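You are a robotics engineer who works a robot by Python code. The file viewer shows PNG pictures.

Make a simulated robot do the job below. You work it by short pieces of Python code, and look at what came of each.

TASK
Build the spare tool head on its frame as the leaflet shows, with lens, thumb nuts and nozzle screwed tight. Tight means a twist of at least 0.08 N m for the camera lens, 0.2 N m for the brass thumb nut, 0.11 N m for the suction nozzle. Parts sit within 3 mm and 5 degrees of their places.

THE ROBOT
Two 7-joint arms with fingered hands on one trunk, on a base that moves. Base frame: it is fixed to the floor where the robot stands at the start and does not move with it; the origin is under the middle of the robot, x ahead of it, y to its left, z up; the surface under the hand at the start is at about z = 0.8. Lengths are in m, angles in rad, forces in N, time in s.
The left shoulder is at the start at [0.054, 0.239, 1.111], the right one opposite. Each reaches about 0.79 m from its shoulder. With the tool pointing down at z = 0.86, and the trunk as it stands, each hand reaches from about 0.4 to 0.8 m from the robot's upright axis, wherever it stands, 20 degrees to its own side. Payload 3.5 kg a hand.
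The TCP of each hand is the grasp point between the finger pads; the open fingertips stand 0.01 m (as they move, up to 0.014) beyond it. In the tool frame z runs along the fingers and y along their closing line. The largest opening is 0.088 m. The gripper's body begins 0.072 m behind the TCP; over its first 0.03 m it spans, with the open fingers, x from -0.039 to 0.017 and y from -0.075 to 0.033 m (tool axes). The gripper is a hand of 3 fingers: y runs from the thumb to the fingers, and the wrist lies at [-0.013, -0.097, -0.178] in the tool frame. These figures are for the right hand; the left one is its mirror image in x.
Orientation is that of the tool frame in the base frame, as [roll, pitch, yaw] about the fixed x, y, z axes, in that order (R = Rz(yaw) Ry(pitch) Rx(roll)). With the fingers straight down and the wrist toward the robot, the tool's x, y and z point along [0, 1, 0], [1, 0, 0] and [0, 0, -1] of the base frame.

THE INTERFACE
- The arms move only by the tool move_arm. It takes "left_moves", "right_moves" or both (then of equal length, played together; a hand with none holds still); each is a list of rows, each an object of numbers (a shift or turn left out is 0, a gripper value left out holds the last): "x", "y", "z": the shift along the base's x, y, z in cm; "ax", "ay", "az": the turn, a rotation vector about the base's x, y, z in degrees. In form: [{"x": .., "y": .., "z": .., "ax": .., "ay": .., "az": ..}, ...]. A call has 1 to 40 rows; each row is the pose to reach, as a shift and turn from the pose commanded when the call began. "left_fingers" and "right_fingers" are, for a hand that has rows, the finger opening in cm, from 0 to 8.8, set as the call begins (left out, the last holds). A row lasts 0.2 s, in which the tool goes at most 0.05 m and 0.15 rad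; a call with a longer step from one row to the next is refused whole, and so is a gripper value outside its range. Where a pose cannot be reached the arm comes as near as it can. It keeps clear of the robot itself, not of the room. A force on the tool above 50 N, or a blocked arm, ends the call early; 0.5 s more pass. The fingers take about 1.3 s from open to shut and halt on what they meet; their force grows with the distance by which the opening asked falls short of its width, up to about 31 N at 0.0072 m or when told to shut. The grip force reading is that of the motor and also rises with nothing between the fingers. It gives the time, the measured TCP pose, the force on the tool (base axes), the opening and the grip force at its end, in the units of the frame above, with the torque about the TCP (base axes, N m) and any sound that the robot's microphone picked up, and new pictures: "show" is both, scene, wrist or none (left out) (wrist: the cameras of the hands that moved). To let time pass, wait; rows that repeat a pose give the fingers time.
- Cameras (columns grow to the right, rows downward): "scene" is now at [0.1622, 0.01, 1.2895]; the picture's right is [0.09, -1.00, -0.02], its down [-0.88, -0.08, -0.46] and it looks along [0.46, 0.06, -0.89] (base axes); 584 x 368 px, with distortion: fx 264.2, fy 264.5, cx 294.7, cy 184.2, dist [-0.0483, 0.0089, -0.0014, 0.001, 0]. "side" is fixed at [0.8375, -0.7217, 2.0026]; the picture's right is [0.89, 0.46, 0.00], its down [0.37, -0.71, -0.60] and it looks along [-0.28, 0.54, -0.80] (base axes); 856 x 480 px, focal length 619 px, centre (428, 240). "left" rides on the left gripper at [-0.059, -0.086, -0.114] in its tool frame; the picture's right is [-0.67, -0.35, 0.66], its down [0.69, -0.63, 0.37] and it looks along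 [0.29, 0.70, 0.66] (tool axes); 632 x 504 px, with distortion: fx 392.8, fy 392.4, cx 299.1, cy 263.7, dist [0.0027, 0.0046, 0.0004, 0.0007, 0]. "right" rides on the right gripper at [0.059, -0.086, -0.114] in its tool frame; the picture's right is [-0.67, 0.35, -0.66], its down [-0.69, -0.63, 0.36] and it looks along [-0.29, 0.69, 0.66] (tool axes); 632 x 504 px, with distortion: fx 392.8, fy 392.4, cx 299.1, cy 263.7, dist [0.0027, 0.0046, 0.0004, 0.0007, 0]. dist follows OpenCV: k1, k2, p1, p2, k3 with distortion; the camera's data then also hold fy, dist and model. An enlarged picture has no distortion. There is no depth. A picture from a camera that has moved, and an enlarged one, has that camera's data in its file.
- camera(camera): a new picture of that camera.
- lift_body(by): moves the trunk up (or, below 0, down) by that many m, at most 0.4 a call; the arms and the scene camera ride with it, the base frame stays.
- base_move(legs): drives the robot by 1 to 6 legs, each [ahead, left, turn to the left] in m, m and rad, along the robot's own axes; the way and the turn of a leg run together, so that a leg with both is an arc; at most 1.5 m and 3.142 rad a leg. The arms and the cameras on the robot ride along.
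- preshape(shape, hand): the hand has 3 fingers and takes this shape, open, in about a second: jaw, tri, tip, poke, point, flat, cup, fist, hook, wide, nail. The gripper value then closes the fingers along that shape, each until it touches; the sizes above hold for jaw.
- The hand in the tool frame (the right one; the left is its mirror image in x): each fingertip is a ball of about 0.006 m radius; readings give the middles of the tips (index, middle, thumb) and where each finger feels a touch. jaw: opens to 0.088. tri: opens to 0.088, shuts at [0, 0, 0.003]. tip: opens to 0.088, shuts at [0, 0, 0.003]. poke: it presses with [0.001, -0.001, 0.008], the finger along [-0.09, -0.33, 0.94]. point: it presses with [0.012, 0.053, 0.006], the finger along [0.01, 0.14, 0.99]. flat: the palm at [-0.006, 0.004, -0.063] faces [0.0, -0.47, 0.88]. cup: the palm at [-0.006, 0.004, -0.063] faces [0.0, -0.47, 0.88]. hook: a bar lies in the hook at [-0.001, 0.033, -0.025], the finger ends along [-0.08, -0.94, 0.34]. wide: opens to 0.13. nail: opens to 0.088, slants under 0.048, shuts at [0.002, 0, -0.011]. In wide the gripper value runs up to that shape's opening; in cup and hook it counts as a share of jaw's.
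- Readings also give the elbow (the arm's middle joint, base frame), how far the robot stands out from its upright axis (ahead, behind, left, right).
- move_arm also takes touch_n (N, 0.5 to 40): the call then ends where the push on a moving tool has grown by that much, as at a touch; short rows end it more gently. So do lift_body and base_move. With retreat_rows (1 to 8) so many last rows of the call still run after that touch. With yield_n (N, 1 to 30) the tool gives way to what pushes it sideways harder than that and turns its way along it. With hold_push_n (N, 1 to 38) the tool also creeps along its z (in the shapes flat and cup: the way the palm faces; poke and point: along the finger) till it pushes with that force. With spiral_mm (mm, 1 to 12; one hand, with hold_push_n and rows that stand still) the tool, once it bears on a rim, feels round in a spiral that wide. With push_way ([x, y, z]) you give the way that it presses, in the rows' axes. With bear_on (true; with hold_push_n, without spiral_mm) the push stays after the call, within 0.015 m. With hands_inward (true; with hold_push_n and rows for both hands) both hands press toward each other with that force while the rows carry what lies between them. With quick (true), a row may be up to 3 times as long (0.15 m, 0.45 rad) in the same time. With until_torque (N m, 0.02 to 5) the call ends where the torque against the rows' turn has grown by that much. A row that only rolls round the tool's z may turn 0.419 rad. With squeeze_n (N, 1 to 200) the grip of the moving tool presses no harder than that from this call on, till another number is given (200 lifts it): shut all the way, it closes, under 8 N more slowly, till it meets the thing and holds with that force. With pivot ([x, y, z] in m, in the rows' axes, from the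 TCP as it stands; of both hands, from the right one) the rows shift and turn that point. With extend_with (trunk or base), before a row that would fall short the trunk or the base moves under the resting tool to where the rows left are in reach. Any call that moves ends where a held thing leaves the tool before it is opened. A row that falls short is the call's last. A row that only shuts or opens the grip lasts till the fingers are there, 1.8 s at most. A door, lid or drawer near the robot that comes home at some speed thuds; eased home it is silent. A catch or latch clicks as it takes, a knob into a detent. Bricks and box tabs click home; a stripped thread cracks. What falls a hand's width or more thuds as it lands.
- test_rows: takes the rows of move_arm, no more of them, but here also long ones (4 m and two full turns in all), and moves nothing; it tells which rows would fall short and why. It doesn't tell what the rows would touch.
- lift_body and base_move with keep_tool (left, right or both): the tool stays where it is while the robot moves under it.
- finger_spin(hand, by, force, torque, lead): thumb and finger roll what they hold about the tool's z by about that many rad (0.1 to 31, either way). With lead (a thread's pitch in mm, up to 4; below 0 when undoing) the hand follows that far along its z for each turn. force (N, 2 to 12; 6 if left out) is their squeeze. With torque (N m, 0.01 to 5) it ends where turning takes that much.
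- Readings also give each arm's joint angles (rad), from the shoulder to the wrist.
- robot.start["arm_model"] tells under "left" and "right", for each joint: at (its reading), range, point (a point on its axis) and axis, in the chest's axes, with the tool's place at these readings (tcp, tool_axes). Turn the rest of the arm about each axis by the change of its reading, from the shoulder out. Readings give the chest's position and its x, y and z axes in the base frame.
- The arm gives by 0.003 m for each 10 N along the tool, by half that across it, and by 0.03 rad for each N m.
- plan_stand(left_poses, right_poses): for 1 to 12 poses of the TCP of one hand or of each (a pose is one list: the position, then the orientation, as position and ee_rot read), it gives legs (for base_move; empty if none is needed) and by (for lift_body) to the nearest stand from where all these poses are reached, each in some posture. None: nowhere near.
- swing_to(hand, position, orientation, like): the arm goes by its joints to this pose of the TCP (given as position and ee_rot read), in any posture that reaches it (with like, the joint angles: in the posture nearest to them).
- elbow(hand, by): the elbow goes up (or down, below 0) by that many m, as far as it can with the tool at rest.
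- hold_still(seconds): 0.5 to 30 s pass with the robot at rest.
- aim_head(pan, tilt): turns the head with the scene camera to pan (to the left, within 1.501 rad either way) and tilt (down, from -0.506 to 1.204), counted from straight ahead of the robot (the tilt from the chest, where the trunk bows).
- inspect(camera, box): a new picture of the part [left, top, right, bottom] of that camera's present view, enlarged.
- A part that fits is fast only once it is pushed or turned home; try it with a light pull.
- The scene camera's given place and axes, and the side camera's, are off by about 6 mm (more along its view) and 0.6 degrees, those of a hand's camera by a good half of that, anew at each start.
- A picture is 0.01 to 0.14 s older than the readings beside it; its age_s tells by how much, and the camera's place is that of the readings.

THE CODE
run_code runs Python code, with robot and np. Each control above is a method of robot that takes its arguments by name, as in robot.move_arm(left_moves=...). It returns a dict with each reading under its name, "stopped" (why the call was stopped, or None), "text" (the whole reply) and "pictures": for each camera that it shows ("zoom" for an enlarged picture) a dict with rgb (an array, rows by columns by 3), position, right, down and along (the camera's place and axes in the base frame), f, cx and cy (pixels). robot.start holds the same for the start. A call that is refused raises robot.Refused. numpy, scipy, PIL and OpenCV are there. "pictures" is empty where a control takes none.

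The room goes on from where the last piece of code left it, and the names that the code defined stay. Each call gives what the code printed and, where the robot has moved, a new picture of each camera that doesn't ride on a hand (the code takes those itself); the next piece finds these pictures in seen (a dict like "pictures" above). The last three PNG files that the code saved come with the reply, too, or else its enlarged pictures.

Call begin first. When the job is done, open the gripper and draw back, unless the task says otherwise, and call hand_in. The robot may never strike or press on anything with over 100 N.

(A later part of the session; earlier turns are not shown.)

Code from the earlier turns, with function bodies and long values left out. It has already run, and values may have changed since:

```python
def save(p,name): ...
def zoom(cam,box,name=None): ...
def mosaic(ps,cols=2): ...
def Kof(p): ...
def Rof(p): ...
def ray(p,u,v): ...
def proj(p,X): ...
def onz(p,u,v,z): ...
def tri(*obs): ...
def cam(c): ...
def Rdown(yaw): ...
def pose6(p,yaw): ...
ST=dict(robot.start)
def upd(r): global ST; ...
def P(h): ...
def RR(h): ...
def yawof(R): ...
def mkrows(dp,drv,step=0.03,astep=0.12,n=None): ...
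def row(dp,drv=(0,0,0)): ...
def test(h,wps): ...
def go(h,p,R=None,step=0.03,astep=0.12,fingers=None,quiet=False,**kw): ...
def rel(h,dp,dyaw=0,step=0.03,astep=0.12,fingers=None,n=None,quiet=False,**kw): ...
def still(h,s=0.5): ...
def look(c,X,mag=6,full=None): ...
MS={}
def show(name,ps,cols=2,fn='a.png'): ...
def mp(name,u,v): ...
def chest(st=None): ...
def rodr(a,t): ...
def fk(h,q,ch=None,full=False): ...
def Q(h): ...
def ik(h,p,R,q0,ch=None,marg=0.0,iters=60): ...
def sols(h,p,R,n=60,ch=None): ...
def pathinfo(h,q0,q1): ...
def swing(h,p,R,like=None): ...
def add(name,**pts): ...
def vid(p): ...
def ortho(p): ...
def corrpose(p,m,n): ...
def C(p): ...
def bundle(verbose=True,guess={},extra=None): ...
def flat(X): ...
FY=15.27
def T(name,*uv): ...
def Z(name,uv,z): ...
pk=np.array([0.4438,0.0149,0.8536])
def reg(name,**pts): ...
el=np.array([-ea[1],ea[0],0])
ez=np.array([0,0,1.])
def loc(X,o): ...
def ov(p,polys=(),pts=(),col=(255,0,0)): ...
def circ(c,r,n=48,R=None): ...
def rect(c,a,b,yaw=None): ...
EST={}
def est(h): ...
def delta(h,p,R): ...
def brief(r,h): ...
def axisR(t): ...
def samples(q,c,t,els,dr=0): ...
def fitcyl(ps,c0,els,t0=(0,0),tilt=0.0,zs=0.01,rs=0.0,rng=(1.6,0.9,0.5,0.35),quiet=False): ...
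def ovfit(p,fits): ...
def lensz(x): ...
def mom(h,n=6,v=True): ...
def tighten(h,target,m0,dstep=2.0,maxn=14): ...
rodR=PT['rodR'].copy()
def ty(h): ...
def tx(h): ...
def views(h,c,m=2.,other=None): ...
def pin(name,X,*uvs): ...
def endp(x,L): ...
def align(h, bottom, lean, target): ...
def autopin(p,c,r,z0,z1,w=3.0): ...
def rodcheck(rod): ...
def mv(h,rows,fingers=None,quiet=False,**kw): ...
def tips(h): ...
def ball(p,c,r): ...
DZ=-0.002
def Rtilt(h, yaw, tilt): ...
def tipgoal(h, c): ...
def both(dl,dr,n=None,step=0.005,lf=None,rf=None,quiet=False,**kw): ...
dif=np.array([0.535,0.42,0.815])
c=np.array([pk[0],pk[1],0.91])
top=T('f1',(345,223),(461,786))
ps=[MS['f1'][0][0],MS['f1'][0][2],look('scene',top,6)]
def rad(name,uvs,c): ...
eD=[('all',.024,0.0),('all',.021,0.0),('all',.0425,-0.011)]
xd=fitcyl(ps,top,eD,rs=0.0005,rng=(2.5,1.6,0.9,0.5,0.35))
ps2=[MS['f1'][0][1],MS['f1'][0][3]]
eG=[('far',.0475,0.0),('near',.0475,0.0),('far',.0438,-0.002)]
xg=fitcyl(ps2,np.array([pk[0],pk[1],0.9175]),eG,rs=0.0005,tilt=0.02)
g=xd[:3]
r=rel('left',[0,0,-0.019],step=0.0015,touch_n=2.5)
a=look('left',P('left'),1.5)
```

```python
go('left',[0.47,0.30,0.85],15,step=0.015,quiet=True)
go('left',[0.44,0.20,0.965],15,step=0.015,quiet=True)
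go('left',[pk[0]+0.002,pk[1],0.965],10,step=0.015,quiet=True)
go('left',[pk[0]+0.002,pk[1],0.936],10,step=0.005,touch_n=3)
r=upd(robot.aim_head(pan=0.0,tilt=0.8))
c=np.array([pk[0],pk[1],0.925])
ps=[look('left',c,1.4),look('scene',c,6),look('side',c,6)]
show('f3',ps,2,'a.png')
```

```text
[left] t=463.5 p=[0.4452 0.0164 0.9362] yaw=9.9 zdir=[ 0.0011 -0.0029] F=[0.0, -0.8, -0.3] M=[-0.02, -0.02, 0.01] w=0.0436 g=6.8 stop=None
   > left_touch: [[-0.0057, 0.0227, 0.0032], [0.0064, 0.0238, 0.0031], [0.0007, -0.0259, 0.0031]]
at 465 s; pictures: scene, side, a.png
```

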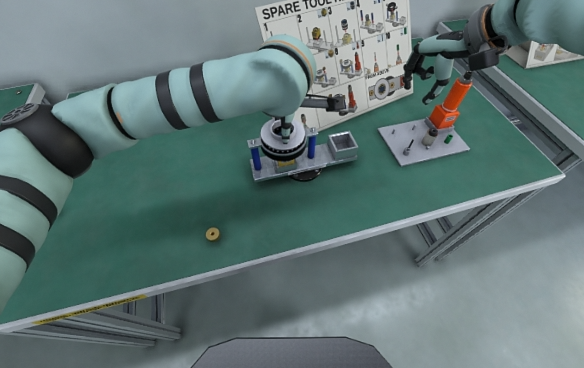

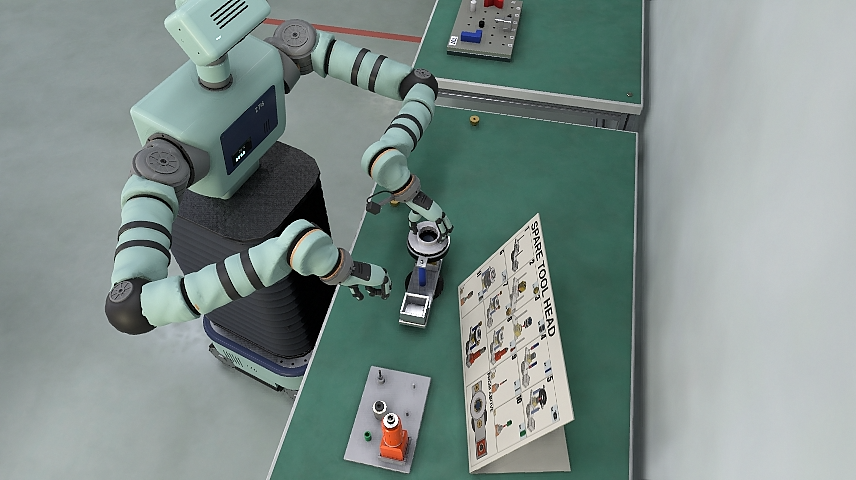

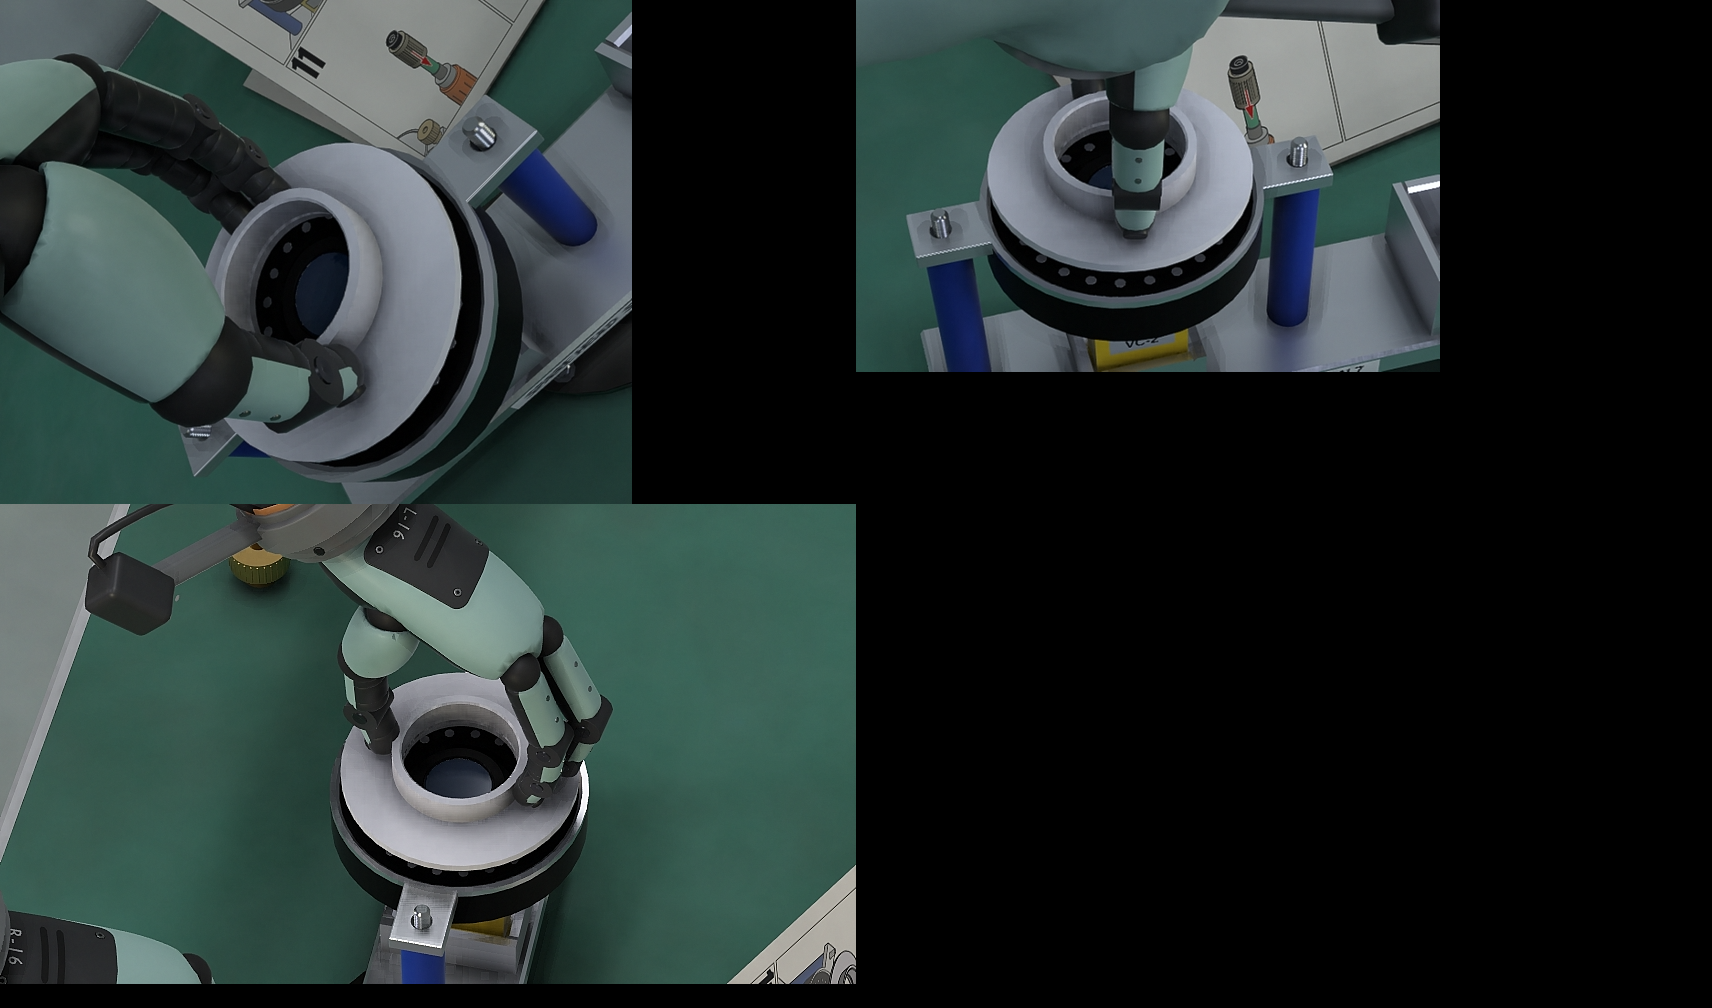

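```python
reg('f3',rodR=(469,124),rodL=(188,434),BL2=(595,48)); reg('f3',rodL=(939,212),rodR=(1299,141),BL2=(1392,182))
eD=[('all',.025,0.0),('all',.022,0.0),('all',.0435,-0.011)]
xd=fitcyl(ps,np.array([pk[0],pk[1],0.940]),eD,rs=0.0003,tilt=0.03,rng=(3,2.,1.4,0.9,0.5,0.35))
print(loc(endp(xd,0.014),xg[:3]))
show('tmp',[ovfit(p,[(xd,eD),(xg,[('near',.0475,0.0)])]) for p in ps],2,'a.png')
```

```text
reg left [ 1.9  0.6  0.4  5.9  2.  -7. ] res px [ 1.5  1.1 -2.5 -3.1 -0.   1.1]
reg scene [-0.1  0.1  0.2  0.4  0.4 -0.7] res px [-0.4 -0.1 -0.4 -1.1  0.8  1.3]
fit [0.4443 0.0143 0.9398] lean deg [-1.6 -2.6] dr mm 0.04 inliers 114 / 152
[ 0.74 -0.48  7.57]
at 465 s; pictures: a.png
```

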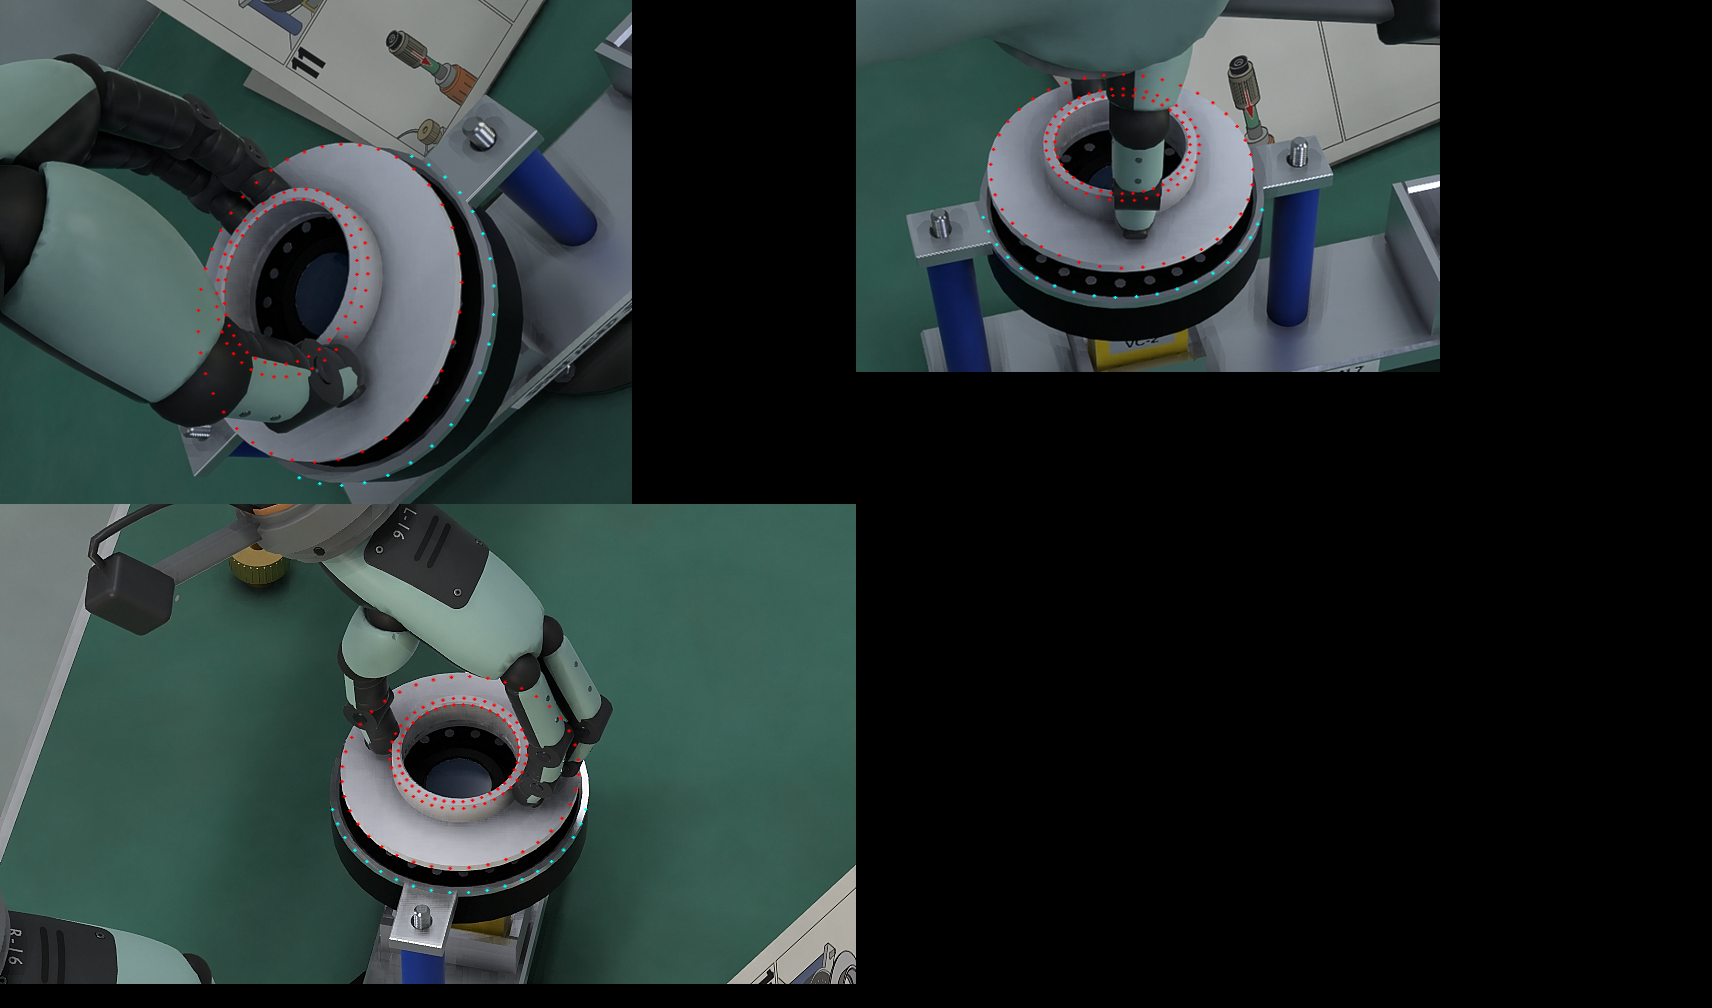

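```python
xd=fitcyl(ps,np.array([pk[0],pk[1],0.9285]),[('all',.0435,0.0),('far',.022,0.012),('near',.022,0.012)],rs=0.0003,tilt=0.01,rng=(2.,1.4,0.9,0.5,0.35))
off=xg[:3]-xd[:3]; print(off*1000); off[2]=0
if np.linalg.norm(off)<0.002: rel('left',off,quiet=True)
r=rel('left',[0,0,-0.015],step=0.001,touch_n=2.5)
still('left')
show('f4',[look('left',c,1.4),look('scene',c,6),look('side',c,6)],2,'a.png')
```

```text
fit [0.4445 0.0149 0.9284] lean deg [0.1 0.1] dr mm -0.30 inliers 105 / 123
[ -0.6409   0.277  -10.1869]
[left] t=468.5 p=[0.4447 0.0152 0.9244] yaw=10.0 zdir=[ 0.0011 -0.0029] F=[0.9, -0.3, 0.1] M=[-0.01, 0.02, 0.02] w=0.0438 g=7.1 stop=stopped in row 15 (left hand): the force on the tool changed by as much as was asked; the commanded pose now lies on the row's line, as far along as the tool got
   > left_touch: [[-0.0056, 0.0227, 0.0032], [0.008, 0.0226, 0.0034], [0.0004, -0.0261, 0.0034]]
   > heard: snap
[left] t=469.0 p=[0.4447 0.0152 0.9244] yaw=10.0 zdir=[ 0.0011 -0.0029] F=[-0.3, 0.1, 0.4] M=[-0.01, 0.0, 0.04] w=0.0438 g=7.0 stop=None
   > left_mean force: [-0.66, -0.15, -0.14]
   > left_touch: [[-0.0054, 0.023, 0.0032], [0.0068, 0.0232, 0.0038], [0.0005, -0.0262, 0.0034]]
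at 469 s; pictures: scene, side, a.png
```

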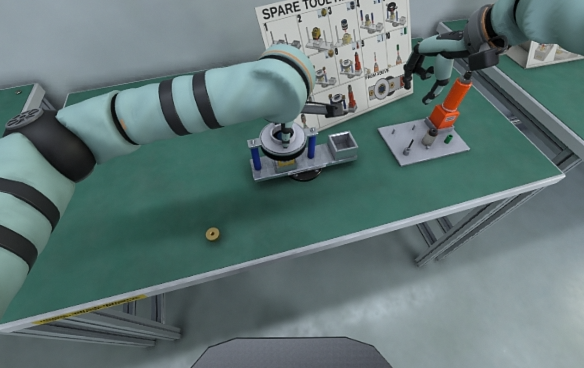

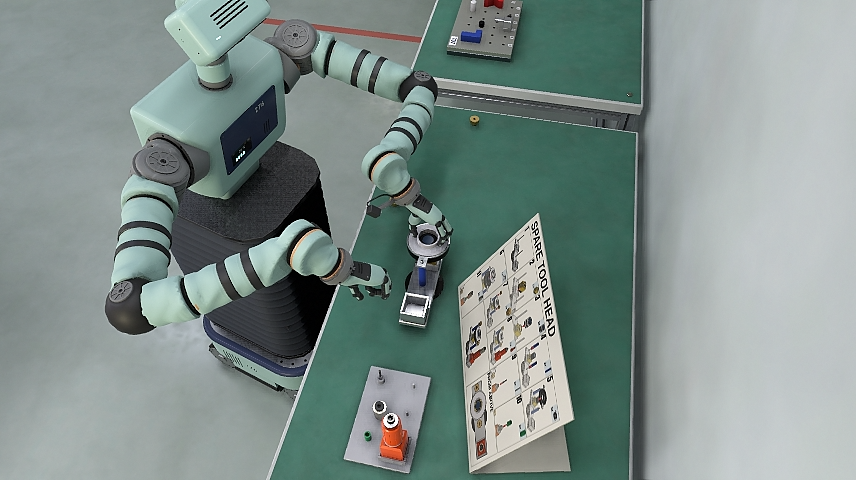

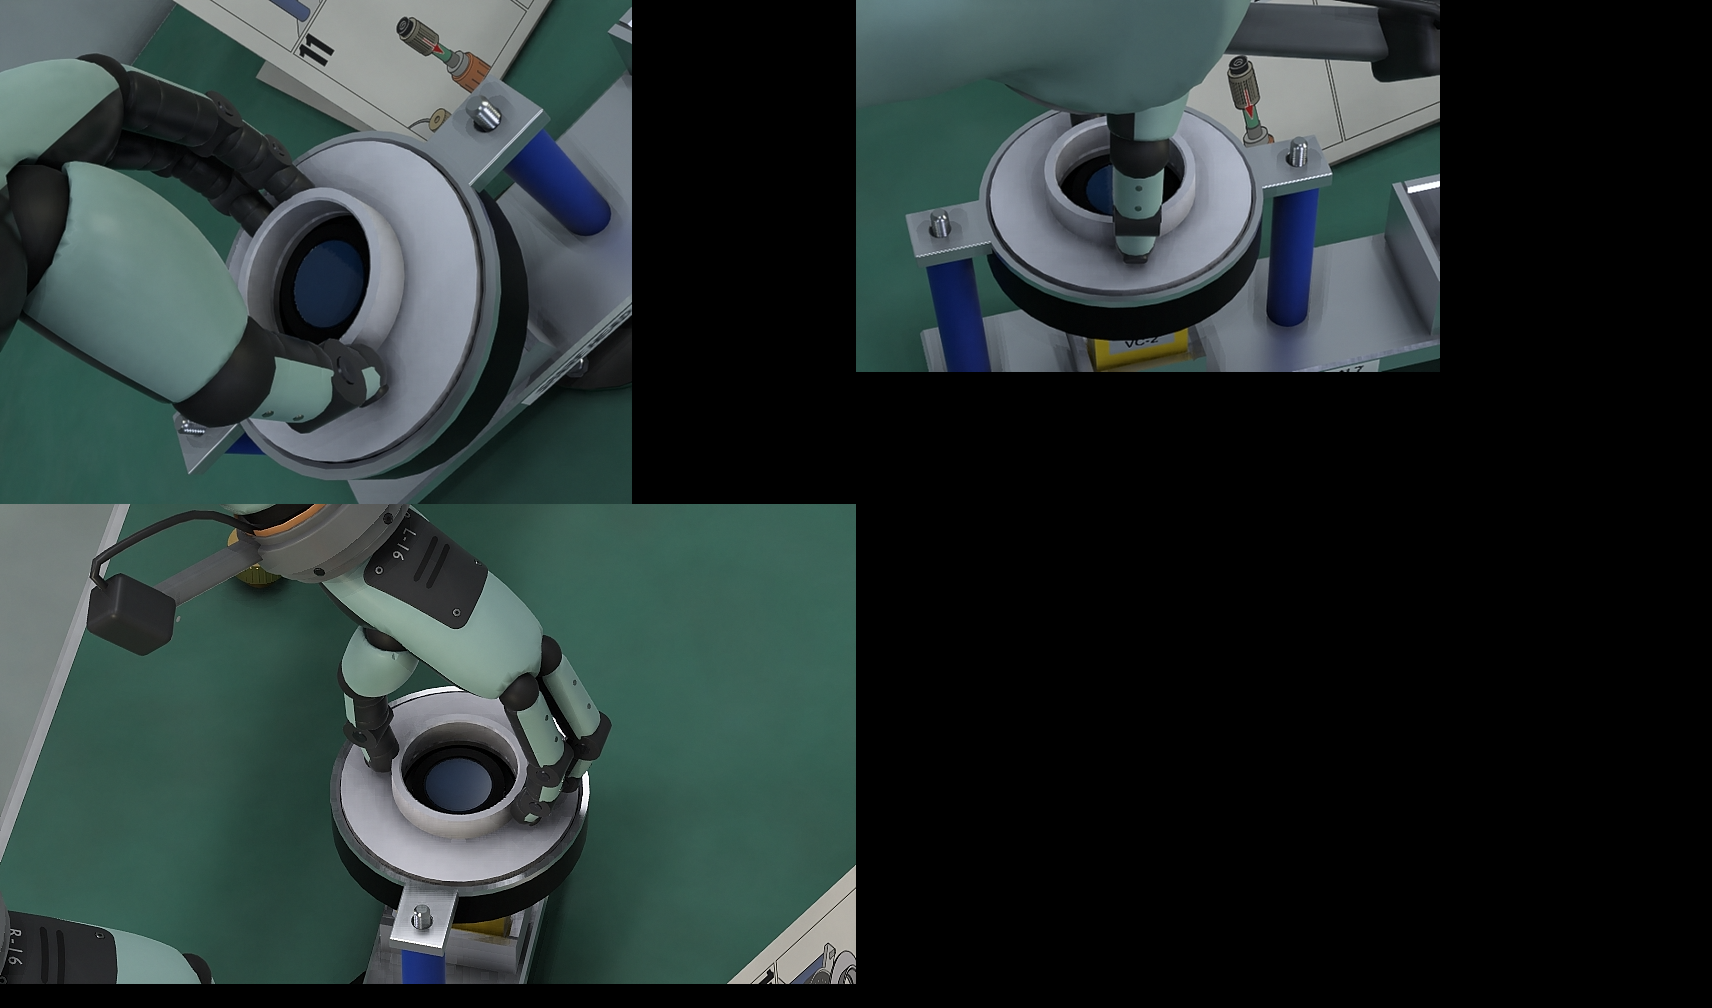

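```python
rel('left',[0,0,0],n=6,hold_push_n=6)
z0=P('left')[2]
rel('left',[0,0,0.003],step=0.001,quiet=True); still('left',1)
a=look('scene',c,6)
rel('left',[0,0,-0.003],step=0.001,quiet=True); still('left',1)
rel('left',[0,0,0.0007],quiet=True)
rel('left',[0,0,0],n=2,fingers=6.5,quiet=True)
rel('left',[0,0,0.05],step=0.01,quiet=True)
b=look('left',c,1.6)
nut1=np.array([0.277,0.155,0.822])
go('left',[0.33,0.16,0.97],-25,quiet=True)
go('left',[nut1[0],nut1[1],0.87],-30,fingers=4.2,step=0.02)
show('n1',[a,b,look('left',nut1,4),look('side',nut1,6)],2,'a.png'); print(Q('left'))
```

```text
[left] t=470.3 p=[0.4448 0.0151 0.9241] yaw=10.0 zdir=[ 0.0034 -0.0045] F=[0.1, 0.8, 5.5] M=[-0.01, -0.02, 0.01] w=0.0438 g=7.1 stop=None
   > left_mean force: [-0.04, -0.07, 5.59]
   > left_touch: [[-0.0071, 0.0235, 0.005], [0.0083, 0.0241, 0.0051], [0.0003, -0.0289, 0.0036]]
[left] t=472.1 p=[0.4451 0.0151 0.9244] yaw=10.0 zdir=[ 0.0011 -0.0029] F=[0.6, -0.9, -0.7] M=[0.0, 0.03, 0.01] w=0.0438 g=6.9 stop=None
   > left_mean force: [-0.47, -0.25, -0.62]
   > left_touch: [[-0.0057, 0.0225, 0.0032], [0.0069, 0.0229, 0.0034], [-0.0002, -0.0263, 0.003]]
[left] t=473.8 p=[0.4449 0.015  0.9242] yaw=10.0 zdir=[ 0.0034 -0.0045] F=[0.4, 0.3, 6.3] M=[0.0, -0.02, 0.03] w=0.0438 g=7.0 stop=None
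   > left_mean force: [0.36, 0.18, 5.8]
   > left_touch: [[-0.0067, 0.024, 0.0046], [0.0078, 0.0248, 0.0045], [0.0001, -0.0288, 0.0036]]
[left] t=481.9 p=[0.2761 0.1538 0.8686] yaw=-30.1 zdir=[0.002  0.0023] F=[-0.3, 0.0, -0.3] M=[0.03, -0.02, -0.01] w=0.0427 g=0.2 stop=None
[ 0.668  1.108 -0.684  2.519  1.201 -1.593  1.304]
at 482 s; pictures: scene, side, a.png
```

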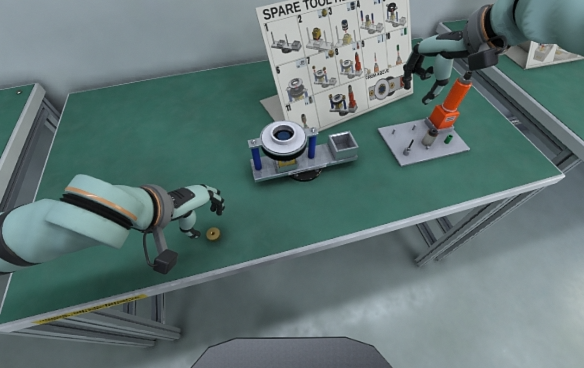

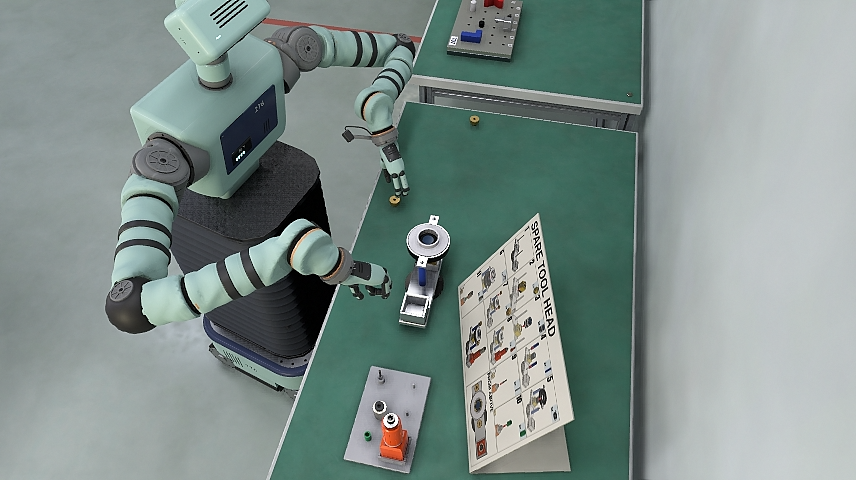

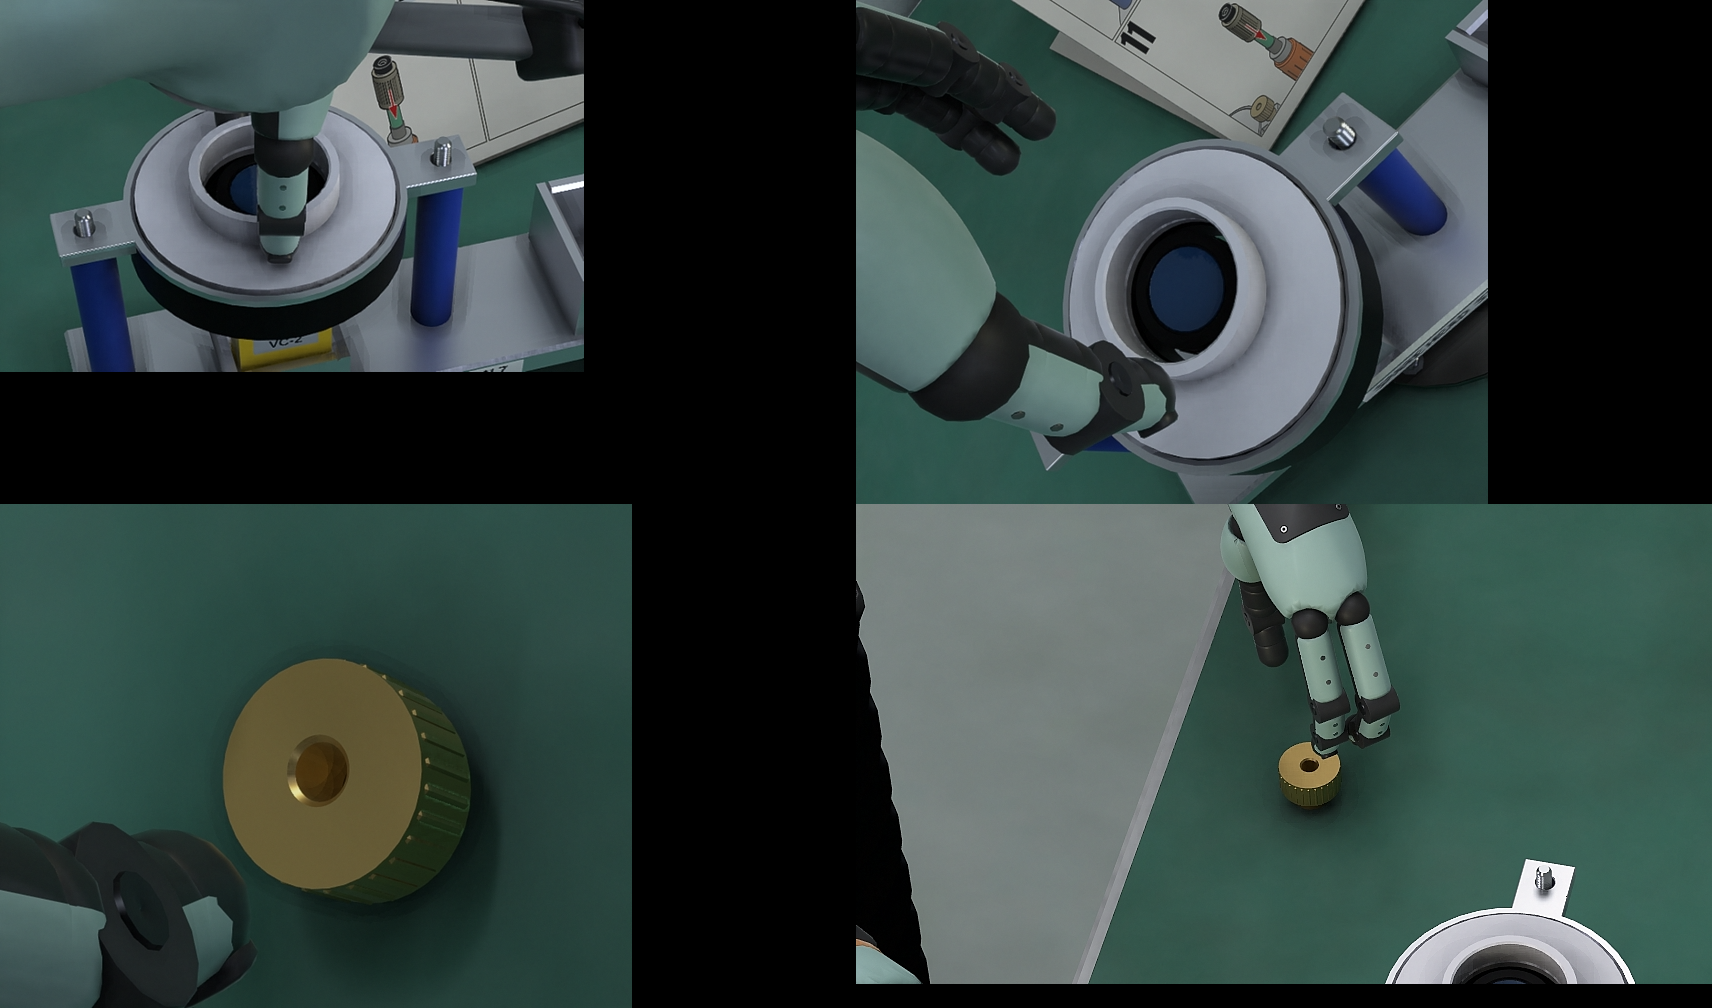

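```python
top=T('n1',(318,771),(1309,765))
ps=MS['n1'][0][2:]
eN=[('all',.013,0.0),('all',.0039,0.0),('near',.013,-0.013)]
xn=fitcyl(ps,top,eN,rs=0.0003)
pre=[ovfit(p,[(xn,eN)]) for p in ps]
g=xn[:3]
go('left',[g[0],g[1],g[2]+DZ-0.0035],-30,step=0.008,touch_n=3)
rel('left',[0,0,0],n=3,fingers=0,squeeze_n=7); rel('left',[0,0,0],n=2,fingers=0,squeeze_n=10,quiet=True)
rel('left',[0,0,0.012],step=0.004)
ps=[look('left',P('left'),4),look('side',P('left'),6)]
xn2=fitcyl(ps,g+[0,0,0.012],eN,rs=0.0003,tilt=0.05)
show('n2',pre+[ovfit(p,[(xn2,eN)]) for p in ps],2,'a.png')
```

```text
[0.2744 0.1549 0.8241] [0.3 0.3]
fit [0.2743 0.1546 0.8243] lean deg [0. 0.] dr mm 0.02 inliers 104 / 158
[left] t=484.3 p=[0.2746 0.1551 0.8192] yaw=-30.1 zdir=[0.001  0.0029] F=[0.0, -0.6, 0.2] M=[-0.03, 0.02, 0.0] w=0.0427 g=0.1 stop=None
[left] t=486.2 p=[0.2746 0.1551 0.819 ] yaw=-30.1 zdir=[0.001  0.0029] F=[0.4, -0.3, 0.6] M=[0.03, 0.01, 0.0] w=0.0192 g=7.1 stop=None
   > left_mean force: [0.19, -0.2, 0.16]
   > left_touch: [[-0.0056, 0.0112, 0.0027], [0.0056, 0.0111, 0.0031], [-0.0007, -0.0121, 0.0029]]
[left] t=488.0 p=[0.2745 0.1557 0.8301] yaw=-30.1 zdir=[0.001  0.0029] F=[-0.5, -0.3, -0.4] M=[0.0, -0.01, 0.03] w=0.0199 g=9.7 stop=None
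   > left_touch: [[-0.0059, 0.0107, 0.0029], [0.0069, 0.0108, 0.0031], [0.0002, -0.0132, 0.0022]]
fit [0.2735 0.1556 0.8355] lean deg [-1.6 -5. ] dr mm -0.78 inliers 67 / 104
at 488 s; pictures: scene, side, a.png
```

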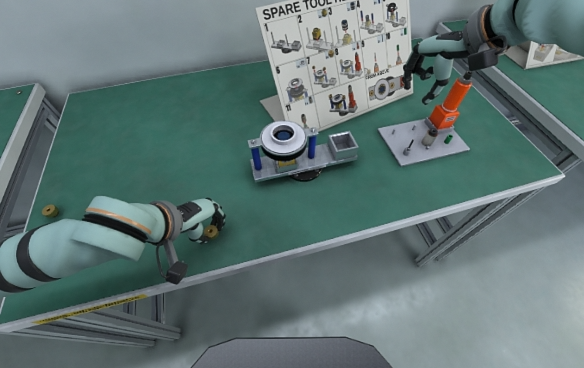

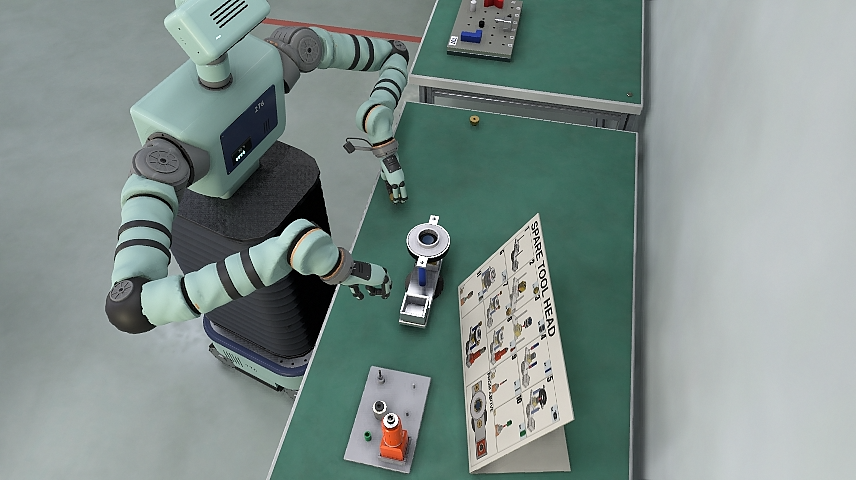

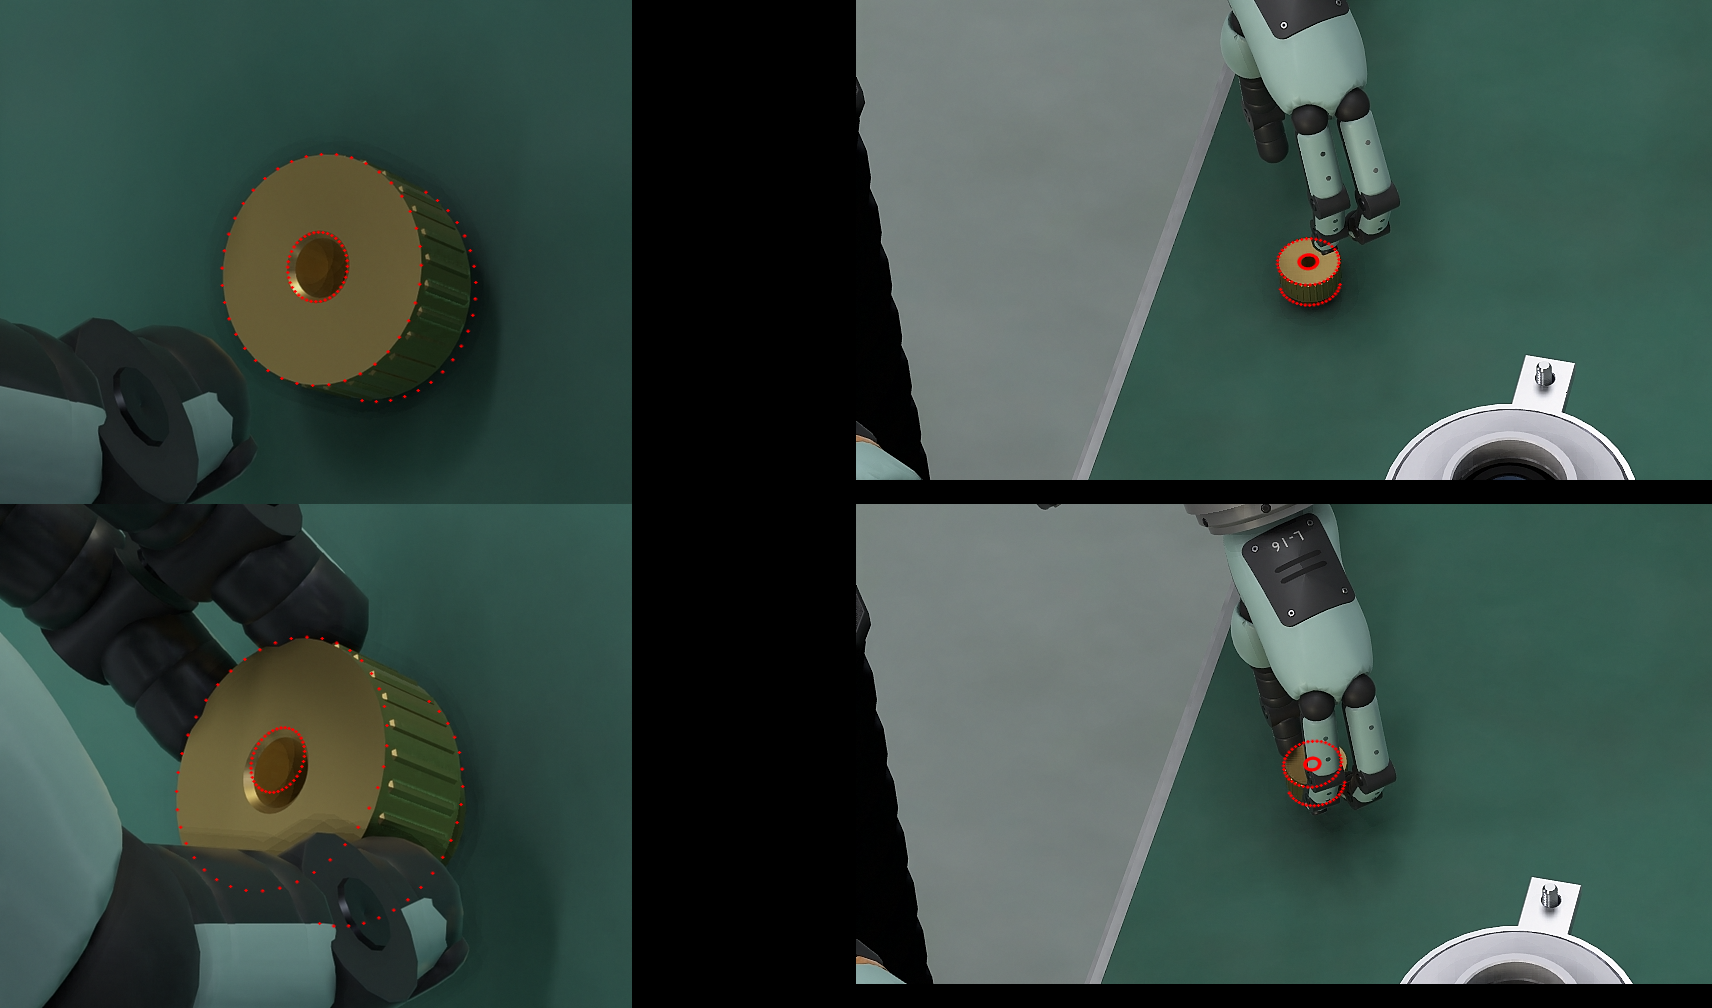

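```python
go('left',[0.33,0.15,0.88],-25,step=0.015,quiet=True)
go('left',[0.36,0.10,0.975],-10,step=0.02,quiet=True)
go('left',[rodR[0],rodR[1],0.975],15,step=0.02,quiet=True)
go('left',[rodR[0],rodR[1],0.949],15,step=0.007,touch_n=3)
go('right',[0.49,-0.21,0.95],78,quiet=True)
c=rodR+[0,0,0.012]
ps=views('left',c,4,6)
show('n3',ps,2,'a.png')
```

```text
[left] t=495.4 p=[ 0.4608 -0.0448  0.9495] yaw=14.7 zdir=[-0.0026  0.0035] F=[-0.2, -0.1, -0.8] M=[0.02, 0.0, -0.04] w=0.0188 g=10.4 stop=None
   > left_touch: [[-0.0048, 0.0097, 0.0035], [0.0072, 0.012, 0.0031], [0.0016, -0.0127, 0.0026]]
at 497 s; pictures: scene, side, a.png
```

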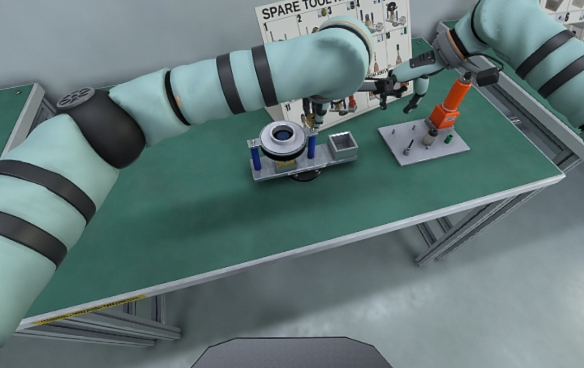

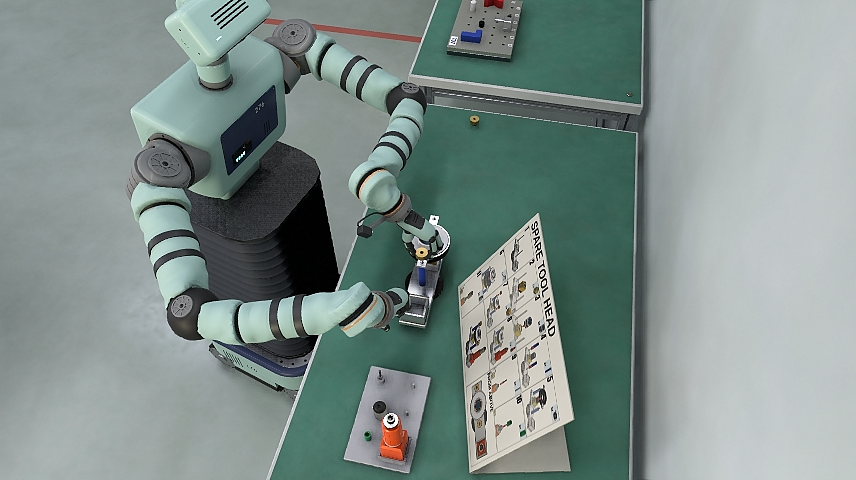

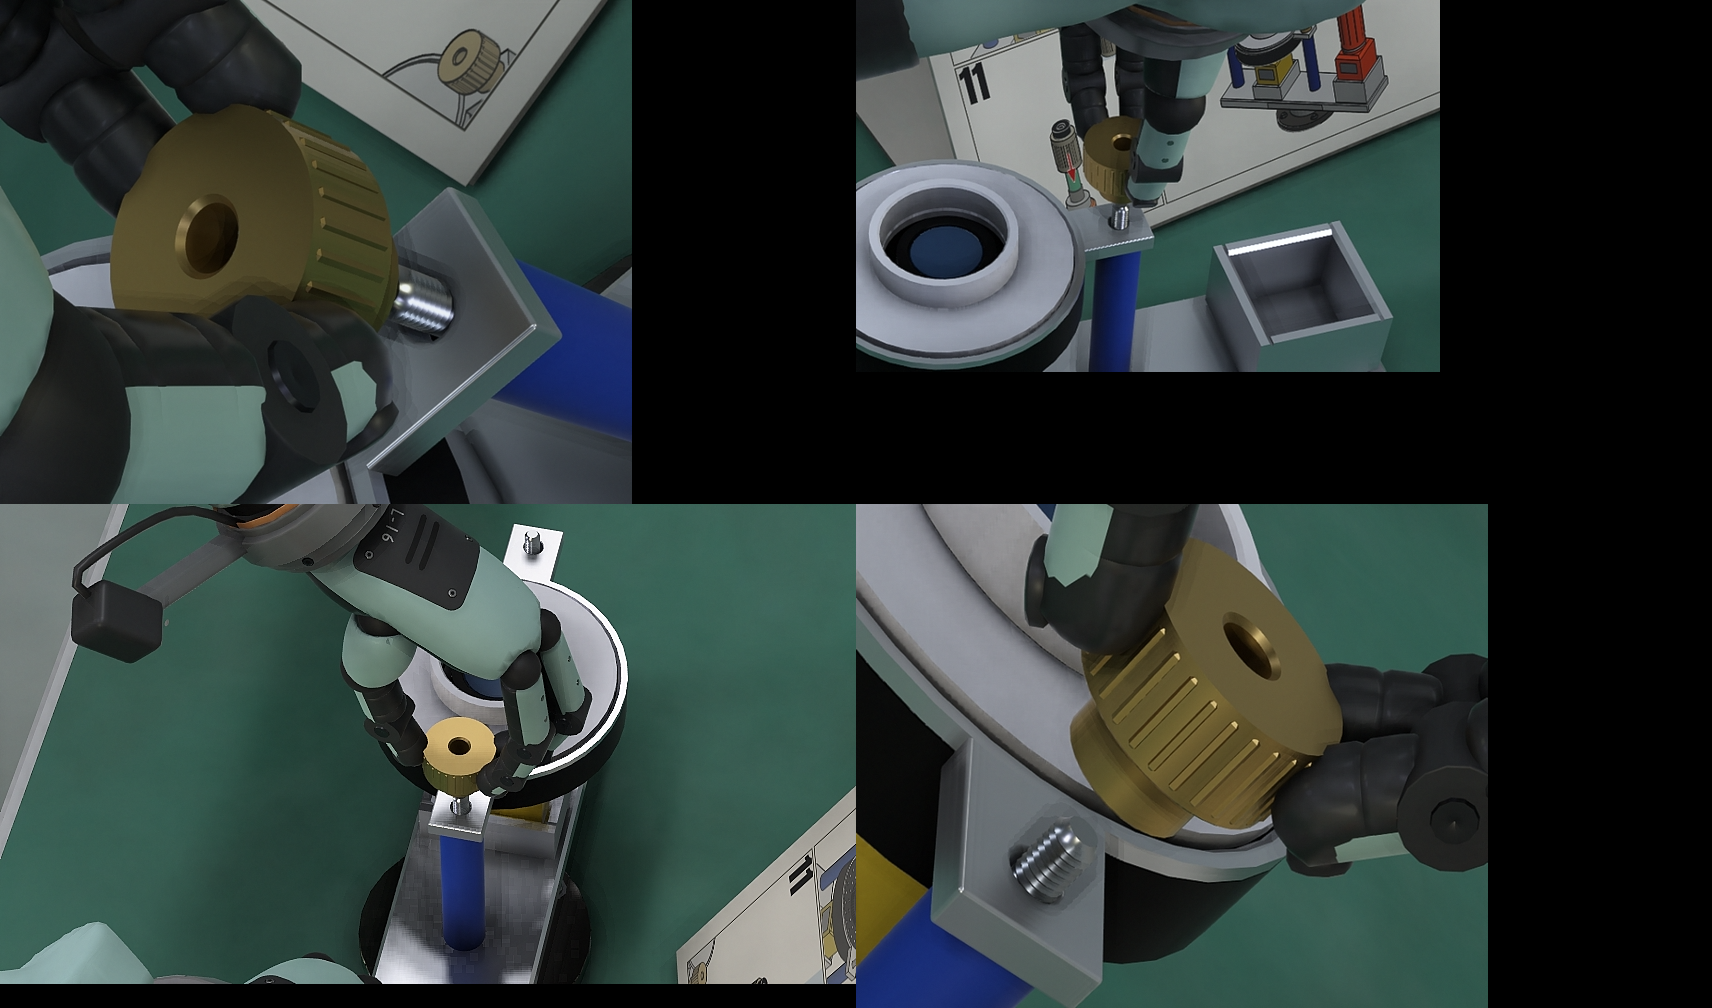

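```python
pin('n3',rodR,(1074,832),(1121,206))
corner=T('n3',(430,824),(1153,236),(962,889))
pin('n3',corner,(532,326))
top=T('n3',(207,234),(1124,143),(459,746),(1253,646))
eN=[('all',.013,0.0),('all',.0039,0.0),('near',.013,-0.012),('near',.008,-0.0205)]
xn=fitcyl(ps,top,eN,rs=0.0002,tilt=0.03,rng=(1.2,0.8,0.5,0.3))
print('bottom-rod',(endp(xn,0.0205)-rodR)*1000)
show('tmp',[ovfit(p,[(xn,eN),(np.r_[rodR,0,0,0],[('sil',.003,-0.002,-0.007),('all',.0018,0)])]) for p in ps],2,'a.png')
```

```text
pin right [-1.77 -0.73] mm
pin scene [0.24 0.82] mm
[ 0.4537 -0.0561  0.9177] [0.2 0.1 0.1]
pin left [1.15 0.49] mm
[ 0.4599 -0.0442  0.9543] [0.2 0.4 0.1 0.5]
fit [ 0.4597 -0.0442  0.9545] lean deg [1.1 1.5] dr mm -0.02 inliers 210 / 291
bottom-rod [-0.8698  0.0491  8.528 ]
at 497 s; pictures: a.png
```

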